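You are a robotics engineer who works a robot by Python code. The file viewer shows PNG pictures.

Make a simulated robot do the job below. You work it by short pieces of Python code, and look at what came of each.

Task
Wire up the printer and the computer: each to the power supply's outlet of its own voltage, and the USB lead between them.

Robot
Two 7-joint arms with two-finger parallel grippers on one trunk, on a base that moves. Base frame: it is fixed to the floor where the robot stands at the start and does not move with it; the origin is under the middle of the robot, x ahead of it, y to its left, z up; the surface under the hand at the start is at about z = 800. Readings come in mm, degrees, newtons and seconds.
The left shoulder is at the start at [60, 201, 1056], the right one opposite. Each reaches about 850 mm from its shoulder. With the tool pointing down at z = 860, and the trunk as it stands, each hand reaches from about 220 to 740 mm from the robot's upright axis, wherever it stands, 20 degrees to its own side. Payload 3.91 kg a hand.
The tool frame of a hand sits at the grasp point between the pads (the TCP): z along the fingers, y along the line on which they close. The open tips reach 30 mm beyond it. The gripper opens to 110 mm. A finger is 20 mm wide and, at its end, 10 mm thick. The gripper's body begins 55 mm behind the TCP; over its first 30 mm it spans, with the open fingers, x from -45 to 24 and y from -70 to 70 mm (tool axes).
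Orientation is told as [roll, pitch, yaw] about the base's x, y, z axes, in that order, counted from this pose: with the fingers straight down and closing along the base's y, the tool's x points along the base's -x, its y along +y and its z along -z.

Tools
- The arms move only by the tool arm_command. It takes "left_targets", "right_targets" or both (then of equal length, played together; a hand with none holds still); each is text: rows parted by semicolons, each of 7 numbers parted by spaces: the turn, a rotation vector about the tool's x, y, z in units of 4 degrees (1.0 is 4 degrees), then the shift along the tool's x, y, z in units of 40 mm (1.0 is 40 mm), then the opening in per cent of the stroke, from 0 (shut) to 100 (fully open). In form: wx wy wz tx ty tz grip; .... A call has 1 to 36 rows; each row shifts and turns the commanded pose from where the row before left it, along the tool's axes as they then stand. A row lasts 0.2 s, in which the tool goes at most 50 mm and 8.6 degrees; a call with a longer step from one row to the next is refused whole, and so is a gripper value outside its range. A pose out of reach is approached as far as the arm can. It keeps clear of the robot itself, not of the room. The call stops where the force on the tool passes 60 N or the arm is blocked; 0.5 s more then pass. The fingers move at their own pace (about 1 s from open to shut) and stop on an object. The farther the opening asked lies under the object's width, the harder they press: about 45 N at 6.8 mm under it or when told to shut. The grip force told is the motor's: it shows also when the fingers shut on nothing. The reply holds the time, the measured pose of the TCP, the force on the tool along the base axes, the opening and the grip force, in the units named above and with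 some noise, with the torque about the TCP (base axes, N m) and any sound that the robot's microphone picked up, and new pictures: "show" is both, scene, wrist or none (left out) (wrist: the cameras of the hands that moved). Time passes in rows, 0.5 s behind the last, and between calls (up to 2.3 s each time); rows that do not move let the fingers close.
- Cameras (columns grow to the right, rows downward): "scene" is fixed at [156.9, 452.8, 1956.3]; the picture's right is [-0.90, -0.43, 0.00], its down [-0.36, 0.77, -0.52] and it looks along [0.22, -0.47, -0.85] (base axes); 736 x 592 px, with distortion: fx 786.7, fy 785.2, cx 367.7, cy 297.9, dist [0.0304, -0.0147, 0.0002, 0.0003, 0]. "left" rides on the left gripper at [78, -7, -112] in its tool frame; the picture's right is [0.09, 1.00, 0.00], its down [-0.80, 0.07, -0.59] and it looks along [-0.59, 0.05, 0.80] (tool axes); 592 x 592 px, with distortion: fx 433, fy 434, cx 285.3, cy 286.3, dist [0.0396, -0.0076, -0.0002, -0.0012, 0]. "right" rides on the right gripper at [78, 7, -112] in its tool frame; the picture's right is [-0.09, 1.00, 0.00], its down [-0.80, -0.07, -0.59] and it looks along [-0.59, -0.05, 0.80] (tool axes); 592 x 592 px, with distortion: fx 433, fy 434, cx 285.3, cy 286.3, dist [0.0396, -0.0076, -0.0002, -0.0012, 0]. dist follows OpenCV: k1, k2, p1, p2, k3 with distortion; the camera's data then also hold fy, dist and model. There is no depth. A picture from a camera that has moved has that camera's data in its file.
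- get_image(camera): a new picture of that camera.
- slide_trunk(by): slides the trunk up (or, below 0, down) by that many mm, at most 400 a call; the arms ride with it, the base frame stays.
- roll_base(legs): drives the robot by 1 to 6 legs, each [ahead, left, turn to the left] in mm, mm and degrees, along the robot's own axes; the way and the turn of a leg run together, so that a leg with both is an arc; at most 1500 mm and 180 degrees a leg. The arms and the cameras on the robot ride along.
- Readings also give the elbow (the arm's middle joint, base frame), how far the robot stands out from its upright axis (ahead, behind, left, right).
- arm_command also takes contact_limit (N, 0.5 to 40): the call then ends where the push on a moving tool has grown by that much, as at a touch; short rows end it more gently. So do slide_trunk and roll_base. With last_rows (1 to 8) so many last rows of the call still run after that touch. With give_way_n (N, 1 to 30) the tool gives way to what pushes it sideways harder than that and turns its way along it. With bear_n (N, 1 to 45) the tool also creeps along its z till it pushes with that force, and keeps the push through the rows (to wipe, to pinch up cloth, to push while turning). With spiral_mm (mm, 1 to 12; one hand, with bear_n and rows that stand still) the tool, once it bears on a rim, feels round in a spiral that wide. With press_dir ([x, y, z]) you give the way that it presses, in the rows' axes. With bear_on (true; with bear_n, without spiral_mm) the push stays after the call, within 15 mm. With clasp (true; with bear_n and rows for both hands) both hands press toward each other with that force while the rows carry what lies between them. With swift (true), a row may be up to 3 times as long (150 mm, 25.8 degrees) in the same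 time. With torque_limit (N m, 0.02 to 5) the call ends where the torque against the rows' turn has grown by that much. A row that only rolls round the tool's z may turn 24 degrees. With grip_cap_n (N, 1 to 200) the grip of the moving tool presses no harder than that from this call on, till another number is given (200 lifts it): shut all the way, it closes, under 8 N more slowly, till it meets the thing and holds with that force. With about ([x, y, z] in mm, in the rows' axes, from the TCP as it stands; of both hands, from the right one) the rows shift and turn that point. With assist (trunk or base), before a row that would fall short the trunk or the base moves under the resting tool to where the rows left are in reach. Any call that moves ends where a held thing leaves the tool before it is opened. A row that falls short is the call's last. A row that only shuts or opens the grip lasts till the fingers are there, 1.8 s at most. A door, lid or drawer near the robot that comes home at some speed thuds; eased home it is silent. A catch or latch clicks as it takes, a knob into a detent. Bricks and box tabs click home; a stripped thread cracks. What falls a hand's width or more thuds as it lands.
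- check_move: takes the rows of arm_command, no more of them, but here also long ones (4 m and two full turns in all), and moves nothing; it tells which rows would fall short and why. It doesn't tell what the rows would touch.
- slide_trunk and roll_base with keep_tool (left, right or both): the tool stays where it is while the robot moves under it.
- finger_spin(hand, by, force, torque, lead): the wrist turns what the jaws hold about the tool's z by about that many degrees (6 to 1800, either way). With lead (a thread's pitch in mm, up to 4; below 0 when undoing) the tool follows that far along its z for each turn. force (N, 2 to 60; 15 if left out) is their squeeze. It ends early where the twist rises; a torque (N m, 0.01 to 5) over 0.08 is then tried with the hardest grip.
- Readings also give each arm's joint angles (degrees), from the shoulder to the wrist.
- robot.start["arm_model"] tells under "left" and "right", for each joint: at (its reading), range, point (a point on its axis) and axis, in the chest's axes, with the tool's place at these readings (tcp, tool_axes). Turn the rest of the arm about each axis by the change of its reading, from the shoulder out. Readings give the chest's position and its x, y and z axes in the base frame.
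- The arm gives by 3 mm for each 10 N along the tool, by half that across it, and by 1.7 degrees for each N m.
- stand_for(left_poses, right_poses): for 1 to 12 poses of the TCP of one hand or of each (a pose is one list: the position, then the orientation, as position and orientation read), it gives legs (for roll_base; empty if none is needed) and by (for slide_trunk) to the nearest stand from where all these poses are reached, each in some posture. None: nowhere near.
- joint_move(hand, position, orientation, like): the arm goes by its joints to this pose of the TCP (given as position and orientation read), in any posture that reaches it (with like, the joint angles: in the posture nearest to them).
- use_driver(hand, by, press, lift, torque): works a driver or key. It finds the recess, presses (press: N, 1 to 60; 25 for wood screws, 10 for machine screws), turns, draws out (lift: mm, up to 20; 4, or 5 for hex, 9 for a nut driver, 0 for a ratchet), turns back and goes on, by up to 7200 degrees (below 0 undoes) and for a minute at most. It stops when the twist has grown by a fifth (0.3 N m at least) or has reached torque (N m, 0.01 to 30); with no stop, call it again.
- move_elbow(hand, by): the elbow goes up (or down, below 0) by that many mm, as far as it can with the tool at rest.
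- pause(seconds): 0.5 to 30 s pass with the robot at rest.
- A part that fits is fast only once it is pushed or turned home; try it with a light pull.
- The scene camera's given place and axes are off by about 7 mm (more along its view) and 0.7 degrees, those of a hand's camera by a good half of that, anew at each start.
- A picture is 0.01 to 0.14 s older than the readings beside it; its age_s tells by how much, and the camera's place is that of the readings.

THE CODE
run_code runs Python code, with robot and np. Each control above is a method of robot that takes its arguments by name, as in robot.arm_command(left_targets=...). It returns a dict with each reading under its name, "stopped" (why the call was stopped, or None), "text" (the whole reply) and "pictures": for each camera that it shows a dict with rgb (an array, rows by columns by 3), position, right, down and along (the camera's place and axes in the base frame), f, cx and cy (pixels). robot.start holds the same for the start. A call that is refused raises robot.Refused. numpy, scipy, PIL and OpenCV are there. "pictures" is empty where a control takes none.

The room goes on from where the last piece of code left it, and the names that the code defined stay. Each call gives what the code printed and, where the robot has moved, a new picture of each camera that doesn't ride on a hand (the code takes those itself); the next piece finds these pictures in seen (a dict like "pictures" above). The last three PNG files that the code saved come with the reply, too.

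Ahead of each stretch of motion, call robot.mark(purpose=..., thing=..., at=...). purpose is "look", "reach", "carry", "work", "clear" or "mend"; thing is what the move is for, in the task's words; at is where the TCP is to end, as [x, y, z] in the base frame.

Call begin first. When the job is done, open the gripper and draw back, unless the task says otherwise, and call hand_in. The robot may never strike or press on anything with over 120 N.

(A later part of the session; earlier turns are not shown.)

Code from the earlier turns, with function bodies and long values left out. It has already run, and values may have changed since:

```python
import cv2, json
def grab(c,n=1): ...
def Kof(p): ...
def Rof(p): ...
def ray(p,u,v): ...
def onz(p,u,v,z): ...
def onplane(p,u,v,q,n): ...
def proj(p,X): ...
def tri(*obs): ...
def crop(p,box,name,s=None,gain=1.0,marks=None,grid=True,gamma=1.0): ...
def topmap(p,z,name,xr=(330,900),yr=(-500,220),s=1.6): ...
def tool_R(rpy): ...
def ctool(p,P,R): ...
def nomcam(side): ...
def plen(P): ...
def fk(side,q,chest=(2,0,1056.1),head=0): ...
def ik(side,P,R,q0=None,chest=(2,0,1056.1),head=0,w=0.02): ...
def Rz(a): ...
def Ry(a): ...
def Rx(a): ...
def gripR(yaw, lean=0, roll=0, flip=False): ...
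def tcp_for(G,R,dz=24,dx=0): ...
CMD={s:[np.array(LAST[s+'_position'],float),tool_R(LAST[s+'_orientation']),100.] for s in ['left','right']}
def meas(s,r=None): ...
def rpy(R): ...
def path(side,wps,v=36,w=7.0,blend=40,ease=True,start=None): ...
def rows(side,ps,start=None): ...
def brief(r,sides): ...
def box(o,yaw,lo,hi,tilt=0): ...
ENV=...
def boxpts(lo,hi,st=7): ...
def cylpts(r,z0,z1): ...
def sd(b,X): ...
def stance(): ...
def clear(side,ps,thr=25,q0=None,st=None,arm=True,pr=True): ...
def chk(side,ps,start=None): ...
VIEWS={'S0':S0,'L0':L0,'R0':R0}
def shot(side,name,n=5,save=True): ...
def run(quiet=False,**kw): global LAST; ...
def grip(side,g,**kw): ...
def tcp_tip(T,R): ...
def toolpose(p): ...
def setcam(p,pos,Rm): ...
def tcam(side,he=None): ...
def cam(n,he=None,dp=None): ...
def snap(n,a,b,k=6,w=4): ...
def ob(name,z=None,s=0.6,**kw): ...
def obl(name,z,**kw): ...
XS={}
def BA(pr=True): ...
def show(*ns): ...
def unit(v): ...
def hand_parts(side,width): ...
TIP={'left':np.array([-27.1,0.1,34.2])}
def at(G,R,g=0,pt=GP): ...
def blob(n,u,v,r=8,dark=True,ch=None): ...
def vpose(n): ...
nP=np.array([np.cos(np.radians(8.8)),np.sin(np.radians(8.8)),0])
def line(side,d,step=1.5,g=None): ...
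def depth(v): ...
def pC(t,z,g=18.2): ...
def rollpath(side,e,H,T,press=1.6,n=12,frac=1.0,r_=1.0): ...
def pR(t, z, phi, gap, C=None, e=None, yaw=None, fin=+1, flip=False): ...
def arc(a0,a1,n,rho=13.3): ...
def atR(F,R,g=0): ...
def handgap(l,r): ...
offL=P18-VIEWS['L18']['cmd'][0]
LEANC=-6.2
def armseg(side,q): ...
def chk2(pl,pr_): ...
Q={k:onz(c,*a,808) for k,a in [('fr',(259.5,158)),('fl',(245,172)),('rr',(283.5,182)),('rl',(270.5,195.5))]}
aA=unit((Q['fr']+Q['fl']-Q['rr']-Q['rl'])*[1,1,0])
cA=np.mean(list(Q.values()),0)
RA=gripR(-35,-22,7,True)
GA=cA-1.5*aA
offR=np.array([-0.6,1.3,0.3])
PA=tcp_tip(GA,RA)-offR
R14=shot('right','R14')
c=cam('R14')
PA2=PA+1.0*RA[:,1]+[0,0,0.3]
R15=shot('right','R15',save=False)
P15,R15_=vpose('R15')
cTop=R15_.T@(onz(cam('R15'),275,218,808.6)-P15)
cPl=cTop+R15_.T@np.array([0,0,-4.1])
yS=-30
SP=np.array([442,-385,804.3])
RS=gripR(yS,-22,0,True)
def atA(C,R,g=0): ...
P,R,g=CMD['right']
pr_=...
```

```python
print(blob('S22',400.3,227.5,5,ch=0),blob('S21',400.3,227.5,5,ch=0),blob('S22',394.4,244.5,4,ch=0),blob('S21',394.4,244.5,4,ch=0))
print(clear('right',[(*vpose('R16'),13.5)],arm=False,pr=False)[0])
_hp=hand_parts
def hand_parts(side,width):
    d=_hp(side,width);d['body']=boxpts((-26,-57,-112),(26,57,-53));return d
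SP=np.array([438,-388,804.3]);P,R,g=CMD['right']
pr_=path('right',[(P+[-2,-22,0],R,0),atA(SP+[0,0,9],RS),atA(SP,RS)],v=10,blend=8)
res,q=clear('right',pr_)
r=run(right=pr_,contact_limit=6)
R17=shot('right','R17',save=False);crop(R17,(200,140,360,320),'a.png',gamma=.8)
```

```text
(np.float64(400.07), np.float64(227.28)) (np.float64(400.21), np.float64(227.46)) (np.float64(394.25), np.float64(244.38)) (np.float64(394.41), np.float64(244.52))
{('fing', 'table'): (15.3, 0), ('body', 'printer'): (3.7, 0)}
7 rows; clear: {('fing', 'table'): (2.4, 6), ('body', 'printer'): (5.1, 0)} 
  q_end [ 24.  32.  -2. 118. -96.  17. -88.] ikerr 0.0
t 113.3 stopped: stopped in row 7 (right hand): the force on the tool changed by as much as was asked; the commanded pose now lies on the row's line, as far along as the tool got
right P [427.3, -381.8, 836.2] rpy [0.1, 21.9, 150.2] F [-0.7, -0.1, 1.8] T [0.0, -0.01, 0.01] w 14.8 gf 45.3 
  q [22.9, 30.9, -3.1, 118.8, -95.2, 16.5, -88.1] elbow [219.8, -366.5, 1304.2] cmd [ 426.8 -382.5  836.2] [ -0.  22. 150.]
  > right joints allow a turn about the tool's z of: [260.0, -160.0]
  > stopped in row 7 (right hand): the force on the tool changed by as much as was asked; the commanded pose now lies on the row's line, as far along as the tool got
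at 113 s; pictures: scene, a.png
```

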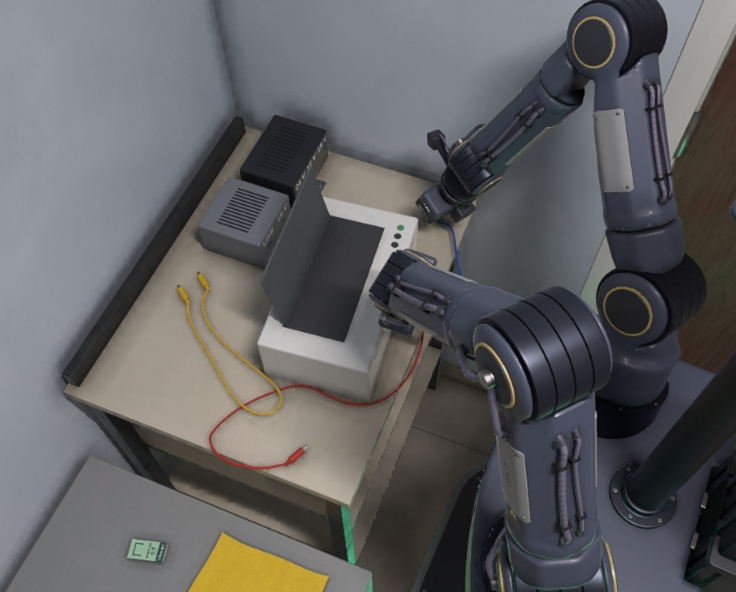

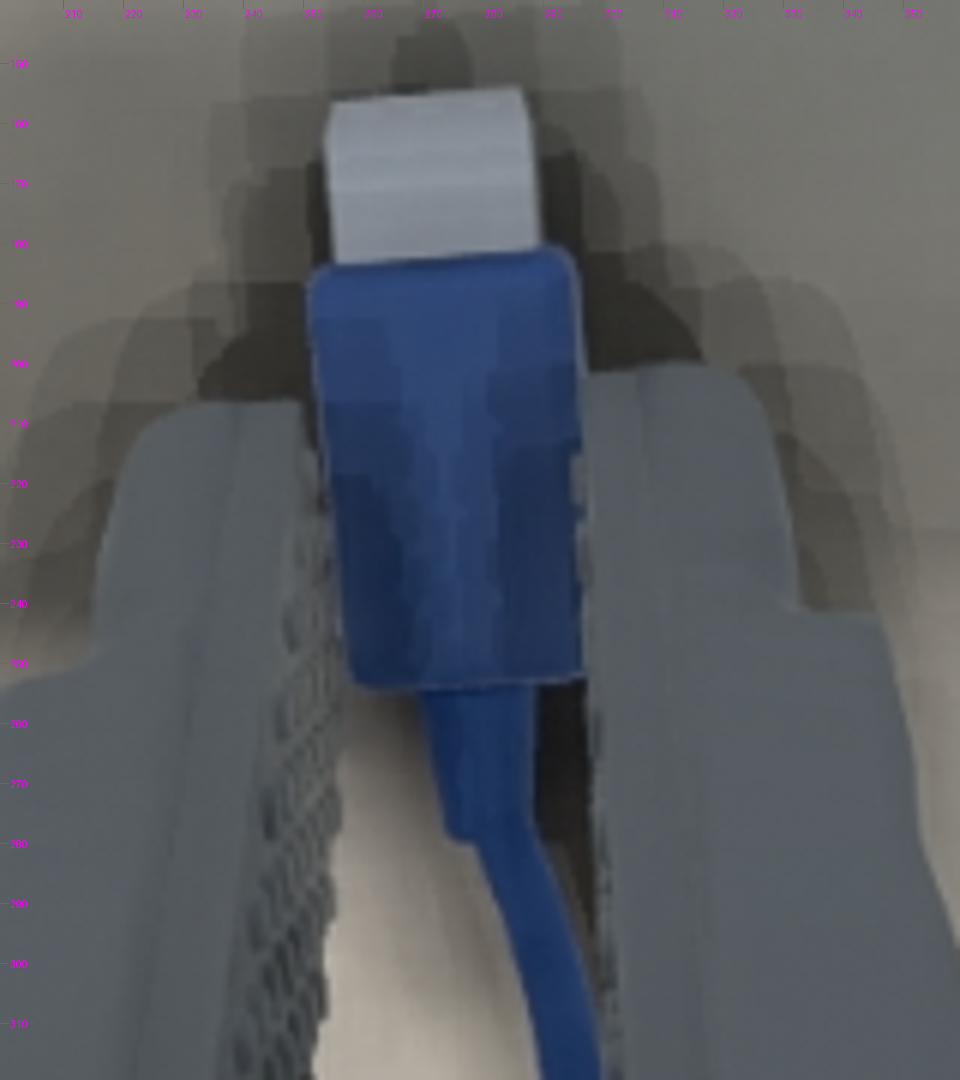

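```python
P,R,g=CMD['right'];c0=np.array([-5,0,28.]);piv=P+R@c0
def lowest(P,R): return min((P+R@np.array([x,0,29.4]))[2] for x in (-10,10))
h0=lowest(P,R)-800;print('h0',h0)
pr_=[(P,R,0)]*3
for i,ln in enumerate(np.linspace(-22,3,9)[1:]):
    Rn=gripR(yS,ln,0,True);Pn=piv-Rn@c0;Pn[2]+=800+h0+(1.5-h0)*(i+1)/8-lowest(Pn,Rn);pr_.append((Pn,Rn,0))
pr_.append((Pn-[0,0,0.9],Rn,0))
res,q=clear('right',pr_);chk('right',pr_)
robot.mark(purpose='work',thing='USB lead: large plug, hand swung upright on it',at=pr_[-1][0].round(1).tolist())
r=run(right=pr_,grip_cap_n=3)
R18=shot('right','R18',save=False);crop(R18,(200,140,360,320),'a.png',gamma=.8)
```

```text
h0 5.19424104914583
12 rows; clear: {('fing', 'table'): (0.0, 11), ('body', 'printer'): (18.8, 0), ('cam', 'rwall'): (13.8, 11), ('elbow', 'rwall'): (11.3, 11)} 
  q_end [  41.   40.   22.   97.  -44.   49. -144.] ikerr 0.0
check: every row is in reach
t 115.9 stopped: None
right P [438.5, -387.8, 831.4] rpy [-0.4, -3.1, 149.9] F [0.2, -0.7, 3.2] T [-0.03, 0.0, -0.02] w 15.7 gf 3.8 
  q [38.5, 38.7, 17.7, 97.2, -40.7, 47.3, -145.8] elbow [225.2, -413.4, 1257.5] cmd [ 437.4 -388.6  830.5] [  0.  -3. 150.]
  > right joints allow a turn about the tool's z of: [360.0, -30.0]
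at 116 s; pictures: scene, a.png
```

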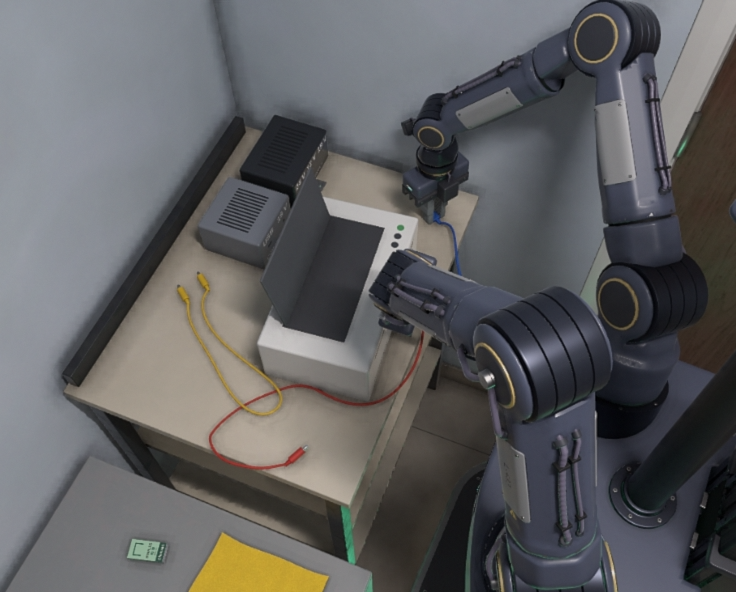

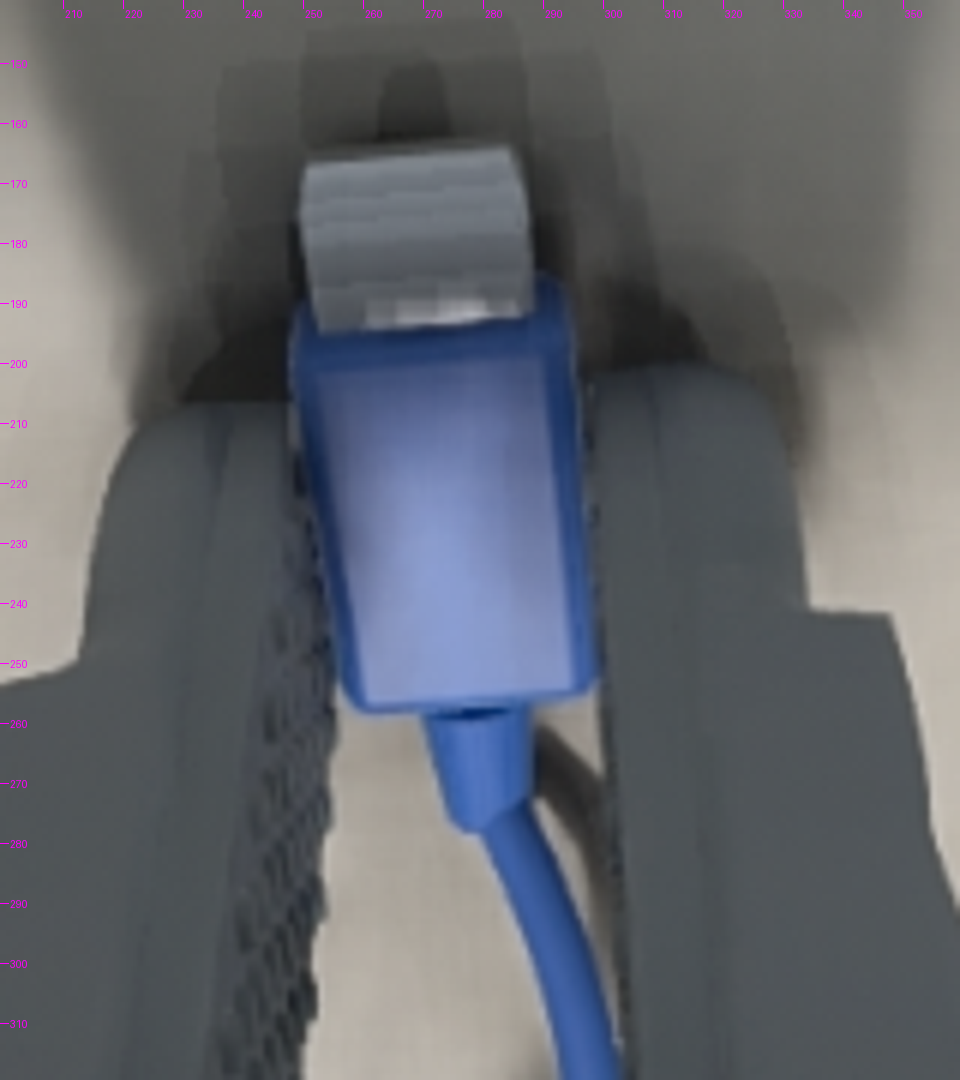

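```python
for n,pts in [('R14',[(281.3,156),(276,219),(283,131.8)]),('R18',[(271.3,196.5),(278,257.5),(268,165.2)])]:
    P_,R_=vpose(n);X=[onz(cam(n),*pts[0],808.2),onz(cam(n),*pts[1],808.2),onz(cam(n),*pts[2],805.6)]
    print(n,[R_.T@(x-P_) for x in X],'len',np.linalg.norm(X[0]-X[1]),'metal',np.linalg.norm((X[2]-X[0])[:2]))
c=cam('R14');print('w body',np.linalg.norm(onz(c,260,185,807.3)-onz(c,297.7,188,807.3)),'w metal',np.linalg.norm(onz(c,266.7,145,806.5)-onz(c,296.7,147,806.5)))
c=cam('R18');print('w body',np.linalg.norm(onz(c,248.5,202,807.3)-onz(c,296,198.5,807.3)),np.linalg.norm(onz(c,256.3,252,807.3)-onz(c,299.5,249,807.3)),'w metal',np.linalg.norm(onz(c,250,178,806.5)-onz(c,288,175.5,806.5)))
```

```text
R14 [array([12.9,  3.3, 62.7]), array([-10.5,  -1.4,  53.9]), array([20.5,  4.8, 68.4])] len 25.394839152202902 metal 9.332796782984024
R18 [array([14.5, -0. , 22.1]), array([-10.2,  -0.4,  23.4]), array([24.3,  0. , 24.2])] len 24.72964786655697 metal 9.657651551438493
w body 15.884094838180296 w metal 12.348437508797002
w body 15.884211402527082 15.761582719097586 w metal 12.29080899593469
at 116 s; pictures: none, as the robot has not moved
```

```python
r=grip('right',0,grip_cap_n=200)
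R19=shot('right','R19',save=False)
SU=XS['pUSB'].copy();RU=gripR(8.8,LEANC)
pl=path('left',[at((385,-225,935),gripR(8,LEANC,-8),pt=TIP['left']),at(SU-26*nP+[0,0,30]-offL,RU,pt=TIP['left']),at(SU-18*nP-offL,RU,pt=TIP['left'])],v=22,blend=20)
clear('left',pl);chk2(pl,[(*CMD['right'][:2],14)])
robot.mark(purpose='carry',thing="USB lead: small plug to the printer's USB socket",at=pl[-1][0].round(1).tolist())
r=run(left=pl)
L22=shot('left','L22');S23=shot('scene','S23',save=False)
crop(L22,(220,230,320,370),'a.png',gamma=.7,marks=proj(cam('L22'),[SU]))
```

```text
t 116.5 stopped: None
right P [438.5, -387.9, 831.2] rpy [-0.4, -3.1, 149.8] F [-0.1, -0.3, 3.7] T [-0.01, -0.05, 0.0] w 14.7 gf 45.0 
  q [38.7, 38.7, 17.8, 97.2, -40.5, 47.3, -146.1] elbow [224.2, -416.5, 1256.2] cmd [ 437.4 -388.6  830.5] [  0.  -3. 150.]
  > right joints allow a turn about the tool's z of: [360.0, -30.0]
11 rows; clear: {('side', 'printer'): (18.4, 10)} 
  q_end [-75.  81. -38.  65.  26.  58.  52.] ikerr 0.0
check: every row is in reach | hand gap 38
t 119.1 stopped: None
left P [378.6, -256.7, 863.9] rpy [-0.2, -6.2, 9.2] F [0.7, -0.6, 1.0] T [0.0, 0.04, -0.04] w 11.4 gf 45.4 
  q [-75.3, 80.4, -37.9, 66.1, 26.8, 56.9, 51.4] elbow [143.2, -82.5, 1217.9] cmd [ 376.6 -256.7  865.2] [ 0.  -6.2  8.8]
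  > left joints allow a turn about the tool's z of: [260.0, -130.0]
at 119 s; pictures: scene, L22.png, a.png
```

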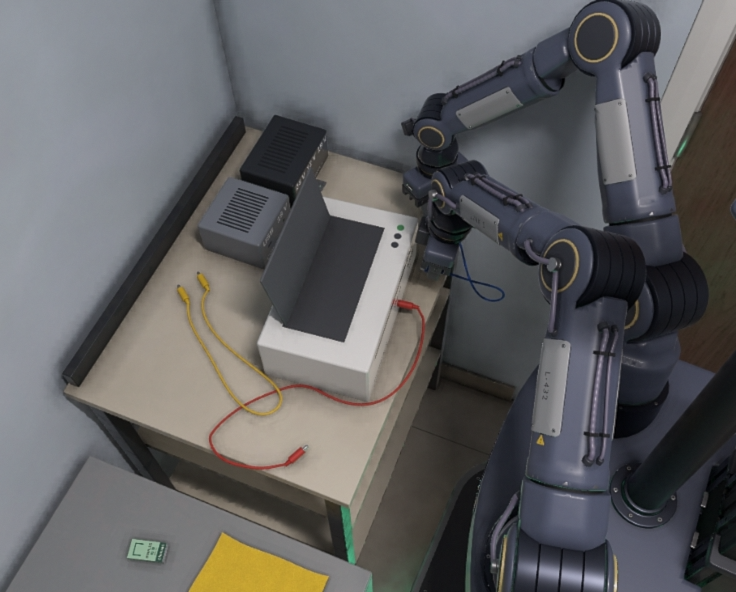

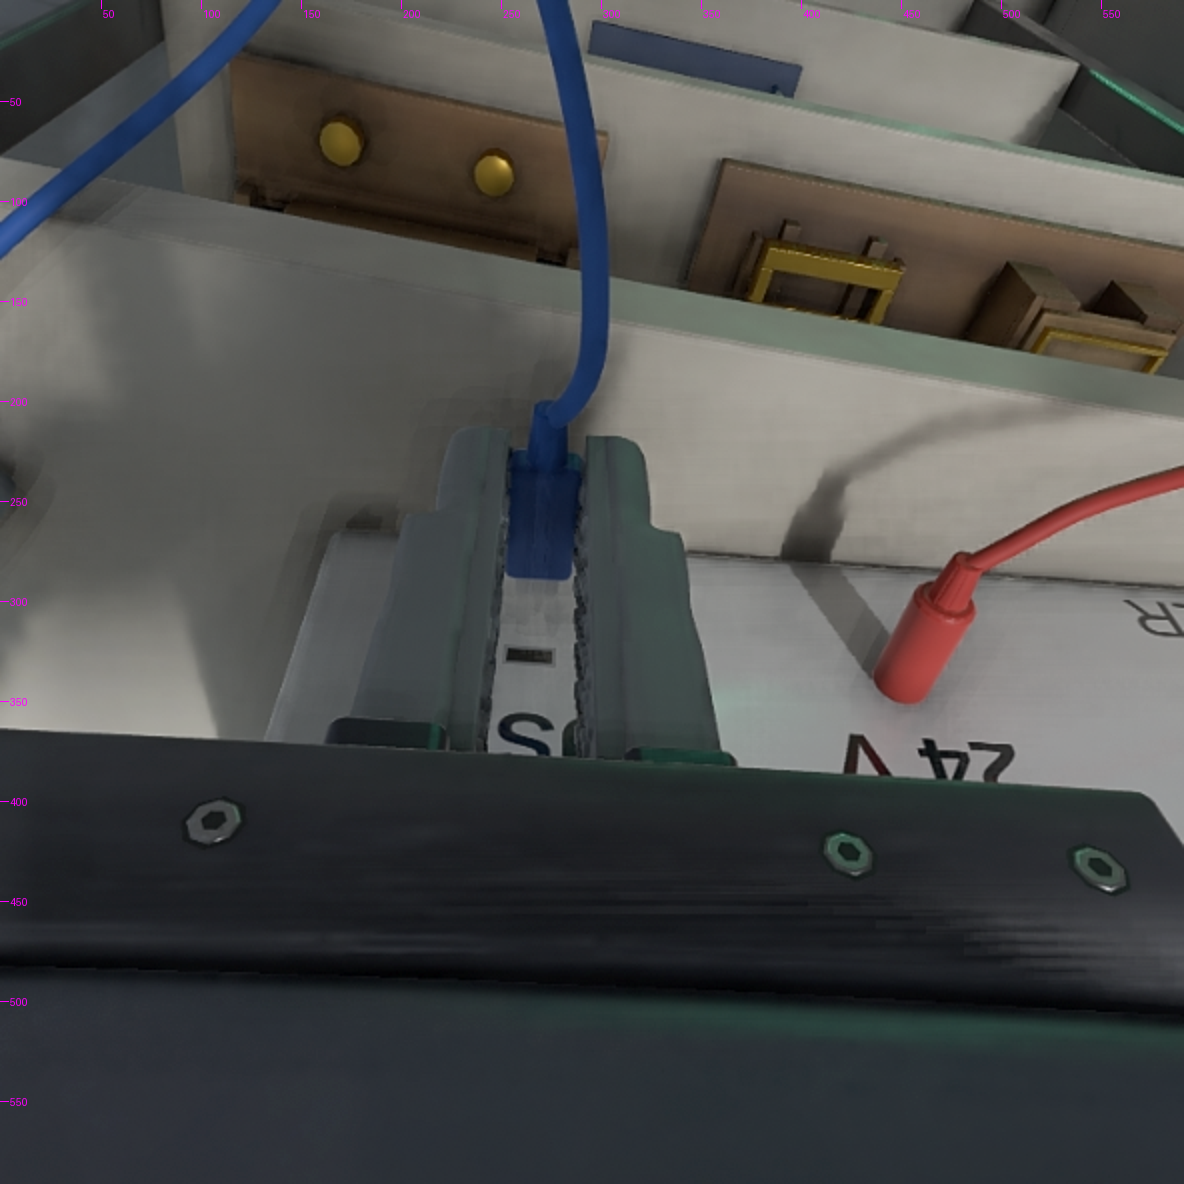

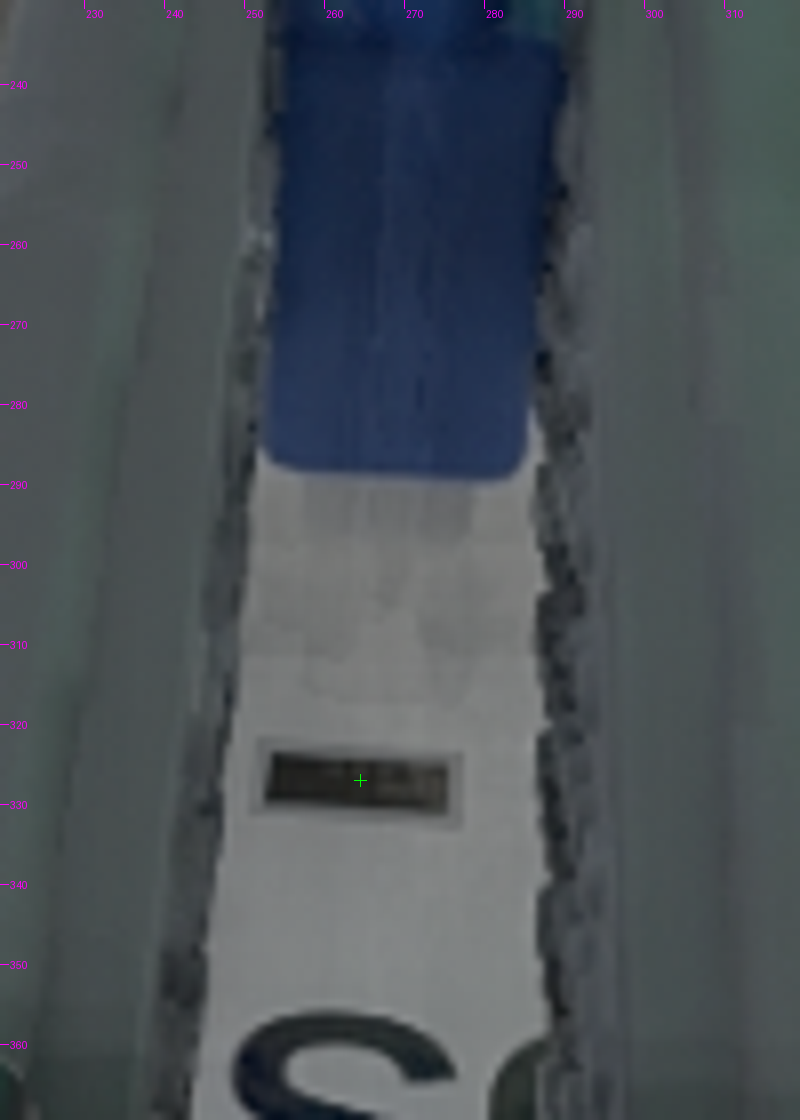

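```python
axC=np.array([-np.cos(np.radians(LEANC)),0,-np.sin(np.radians(LEANC))]);upC=np.array([-axC[2],0,axC[0]]);print(axC.round(3).tolist(),upC.round(3).tolist())
c=cam('L22');Sx=onplane(c,264.3,327.2,SU,nP);P,R_=vpose('L22');d=Sx-(P+R_@TIP['left']);print(Sx,d,d@nP)
P0=CMD['left'][0]+CMD['left'][1]@TIP['left']
r=run(left=path('left',[at(P0+d-3*nP,RU,pt=TIP['left'])],v=6,blend=6))
L23=shot('left','L23',save=False)
crop(L23,(235,265,305,325),'a.png',gamma=.7,marks=proj(tcam('left'),[TIP['left'],TIP['left']+3*axC]))
```

```text
[-0.994, 0.0, 0.108] [-0.108, 0.0, -0.994]
[ 424.3 -249.2  840.4] [17.6  2.3  0.8] 17.695914718145524
t 120.1 stopped: None
left P [393.8, -254.7, 865.7] rpy [0.4, -6.0, 9.0] F [-0.1, 0.1, -1.6] T [0.02, 0.02, 0.0] w 11.4 gf 45.5 
  q [-73.2, 81.2, -38.2, 63.2, 26.1, 58.8, 50.9] elbow [152.7, -79.3, 1213.1] cmd [ 391.2 -254.9  866. ] [ 0.  -6.2  8.8]
  > left joints allow a turn about the tool's z of: [260.0, -130.0]
at 120 s; pictures: scene, a.png
```

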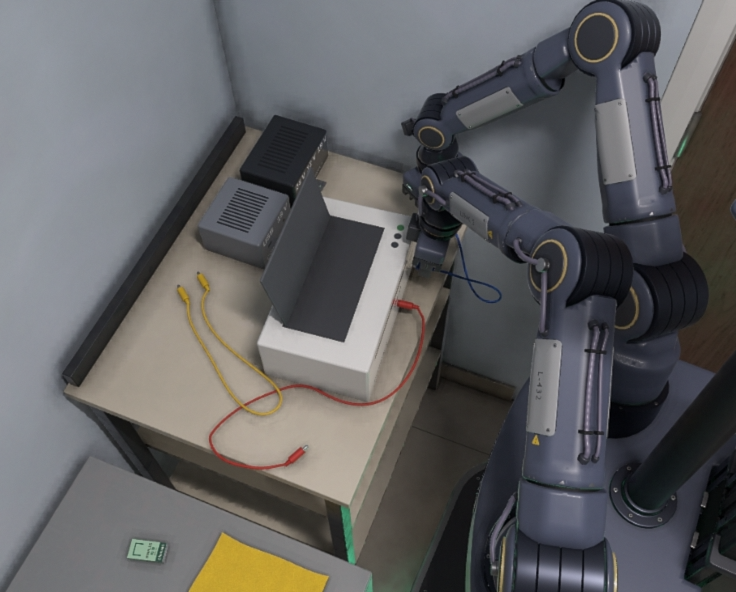

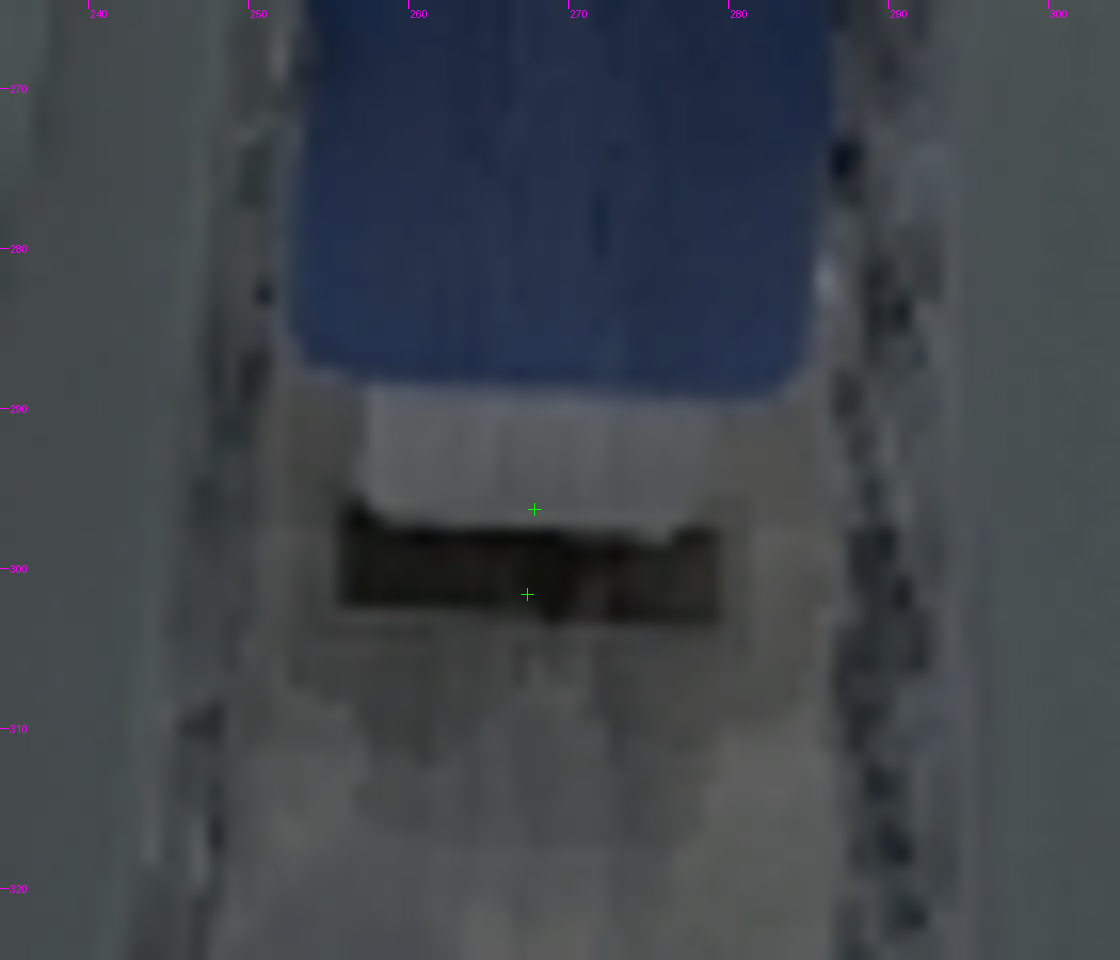

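```python
Pst=CMD['left'][0].copy();M0=vpose('L23')[0]
robot.mark(purpose='work',thing="USB lead: press the small plug home in the printer",at=(Pst+10*nP).round(1).tolist())
r=run(left=line('left',17*nP+[0,0,-0.4],1.3),contact_limit=17)
L24=shot('left','L24',save=False);print('went',(vpose('L24')[0]-M0)@nP,(meas('left')[0]-M0)@nP)
crop(L24,(215,190,325,370),'a.png',gamma=.6)
```

```text
t 123.3 stopped: None
left P [408.9, -253.7, 863.7] rpy [0.2, -5.6, 8.8] F [-5.7, -2.0, -1.6] T [-0.06, 0.18, -0.03] w 11.4 gf 44.5 
  q [-70.8, 82.1, -38.0, 60.4, 25.8, 59.8, 50.0] elbow [168.4, -76.8, 1207.0] cmd [ 408.  -252.3  865.6] [ 0.  -6.2  8.8]
  > left joints allow a turn about the tool's z of: [260.0, -130.0]
went 14.981521910134697 15.629490538643754
at 123 s; pictures: scene, a.png
```

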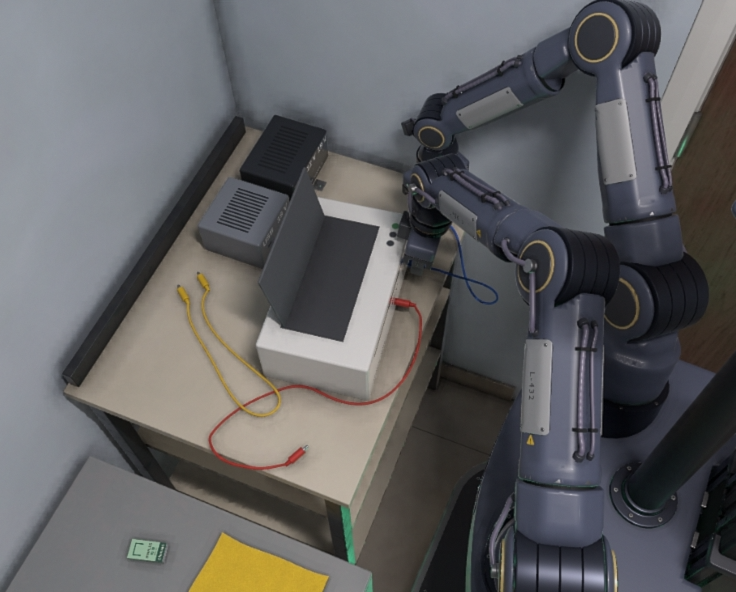

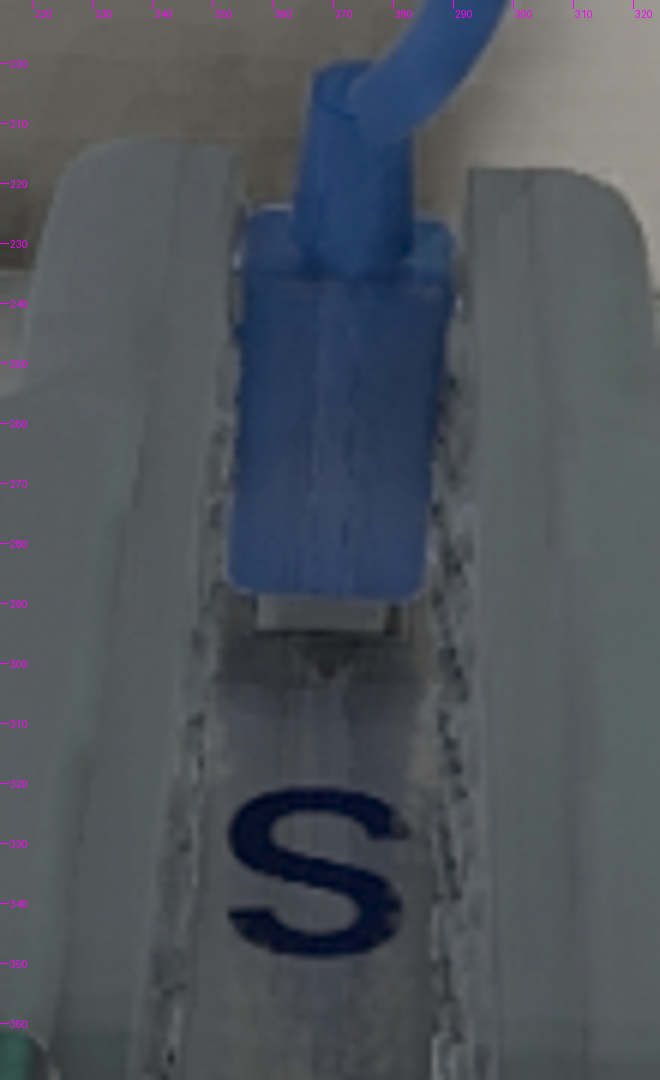

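```python
S24=shot('scene','S24',n=8,save=False);c=cam('S24');c0_=cam('S23')
crop(S24,(240,150,440,410),'a.png',gamma=.8)
def corner(n,u,v,w=4):
    g=cv2.cvtColor(VIEWS[n]['rgb'],cv2.COLOR_RGB2GRAY);p=np.array([[[u,v]]],np.float32)
    return cv2.cornerSubPix(g,p,(w,w),(-1,-1),(3,40,.01))[0,0]
A_=[];B_=[]
for a,b in [((384.5,228),(378.5,226)),((344,341),(341.5,341)),((283,326),(280,326.5))]:
    pa=corner('S23',*a);pb=corner('S24',*b);print(pa,pb);A_.append(onz(c0_,*pa,911.5));B_.append(onz(c,*pb,911.5))
for a,b in [((394.3,244.4),(389,243)),((397.3,235.8),(392,234))]:
    pa=blob('S23',*a,4,ch=0);pb=blob('S24',*b,4,ch=0);print(pa,pb);A_.append(onz(c0_,*pa,910.3));B_.append(onz(c,*pb,910.3))
A_=np.array(A_)[:,:2];B_=np.array(B_)[:,:2];print(B_-A_)
def fit2(A,B):
    a=A-A.mean(0);b=B-B.mean(0);th=np.arctan2((a[:,0]*b[:,1]-a[:,1]*b[:,0]).sum(),(a*b).sum());M=Rz(np.degrees(th))[:2,:2];t=B.mean(0)-M@A.mean(0);return np.degrees(th),M,t
th,M,t=fit2(A_,B_);print('turn',th,'pivot',np.linalg.solve(np.eye(2)-M,t),'BR corner',M@[602.8,-271.3]+t,'USB',M@SU[:2]+t)
```

```text
[384.2 227.6] [379.2 226.2]
[343.5 342. ] [342.5 341.5]
[282.7 326.3] [280.6 327.5]
(np.float64(394.28), np.float64(244.39)) (np.float64(389.96), np.float64(242.79))
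(np.float64(397.22), np.float64(235.73)) (np.float64(393.61), np.float64(234.22))
[[ 8.7  1. ]
 [ 1.7 -0. ]
 [ 1.8  3.3]
 [ 7.7  0. ]
 [ 6.6 -0.3]]
turn 1.5876833407419888 pivot [443.8  35.7] BR corner [ 611.2 -266.8] USB [ 432.2 -249.5]
at 123 s; pictures: a.png
```

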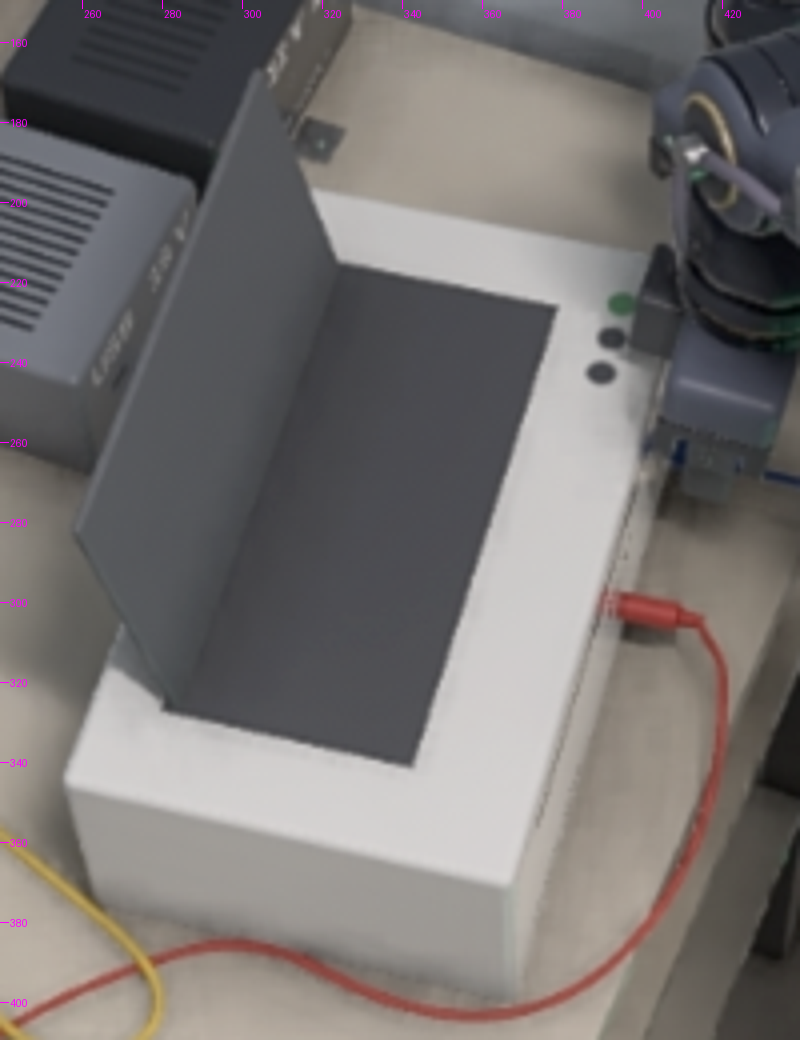

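```python
import inspect
print(CMD)
print(ENV)
s=shot('scene','S25',3,True)
l=shot('left','L25',3,True)
r=shot('right','R20',3,True)
```

```text
{'left': [array([ 408. , -252.3,  865.6]), array([[-1. , -0.2,  0.1],
       [-0.2,  1. ,  0. ],
       [-0.1,  0. , -1. ]]), 0.0], 'right': [array([ 437.4, -388.6,  830.5]), array([[ 0.9, -0.5, -0. ],
       [-0.5, -0.9,  0. ],
       [-0.1,  0. , -1. ]]), 0]}
{'table': (array([ 360., -150.,  800.]), array([[ 1. , -0.1,  0. ],
       [ 0.1,  1. ,  0. ],
       [ 0. ,  0. ,  1. ]]), array([   0., -320.,  -30.]), array([490., 310.,   0.])), 'printer': (array([ 431.8, -297.8,  800. ]), array([[ 1. , -0.2,  0. ],
       [ 0.2,  1. ,  0. ],
       [ 0. ,  0. ,  1. ]]), array([0., 0., 0.]), array([173., 297., 111.])), 'support': (array([ 570.1, -237.2,  911.6]), array([[ 1. , -0.2,  0.2],
       [ 0.2,  1. ,  0. ],
       [-0.2,  0. ,  1. ]]), array([ 0., -3.,  0.]), array([  6., 225., 118.])), 'comp': (array([ 665.6, -157. ,  800. ]), array([[ 1. , -0.1,  0. ],
       [ 0.1,  1. ,  0. ],
       [ 0. ,  0. ,  1. ]]), array([   0., -118.,    0.]), array([115.,   0.,  73.])), 'psu': (array([ 671.5, -293.6,  800. ]), array([[ 1. , -0.1,  0. ],
       [ 0.1,  1. ,  0. ],
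       [ 0. ,  0. ,  1. ]]), array([   0., -147.,    0.]), array([107.,   0.,  73.])), 'rwall': (array([ 391.8, -489. ,    0. ]), array([[ 1. , -0.1,  0. ],
       [ 0.1,  1. ,  0. ],
       [ 0. ,  0. ,  1. ]]), array([-250., -100.,    0.]), array([ 700.,    0., 2500.])), 'bwall': (array([ 865., -150.,    0.]), array([[ 1. , -0.1,  0. ],
       [ 0.1,  1. ,  0. ],
       [ 0. ,  0. ,  1. ]]), array([   0., -400.,    0.]), array([ 100.,  900., 2500.])), 'ledge': (array([ 838., -150.,  800.]), array([[ 1. , -0.1,  0. ],
       [ 0.1,  1. ,  0. ],
       [ 0. ,  0. ,  1. ]]), array([   0., -290.,    0.]), array([ 25., 310.,  40.]))}
at 123 s; pictures: S25.png, L25.png, R20.png
```

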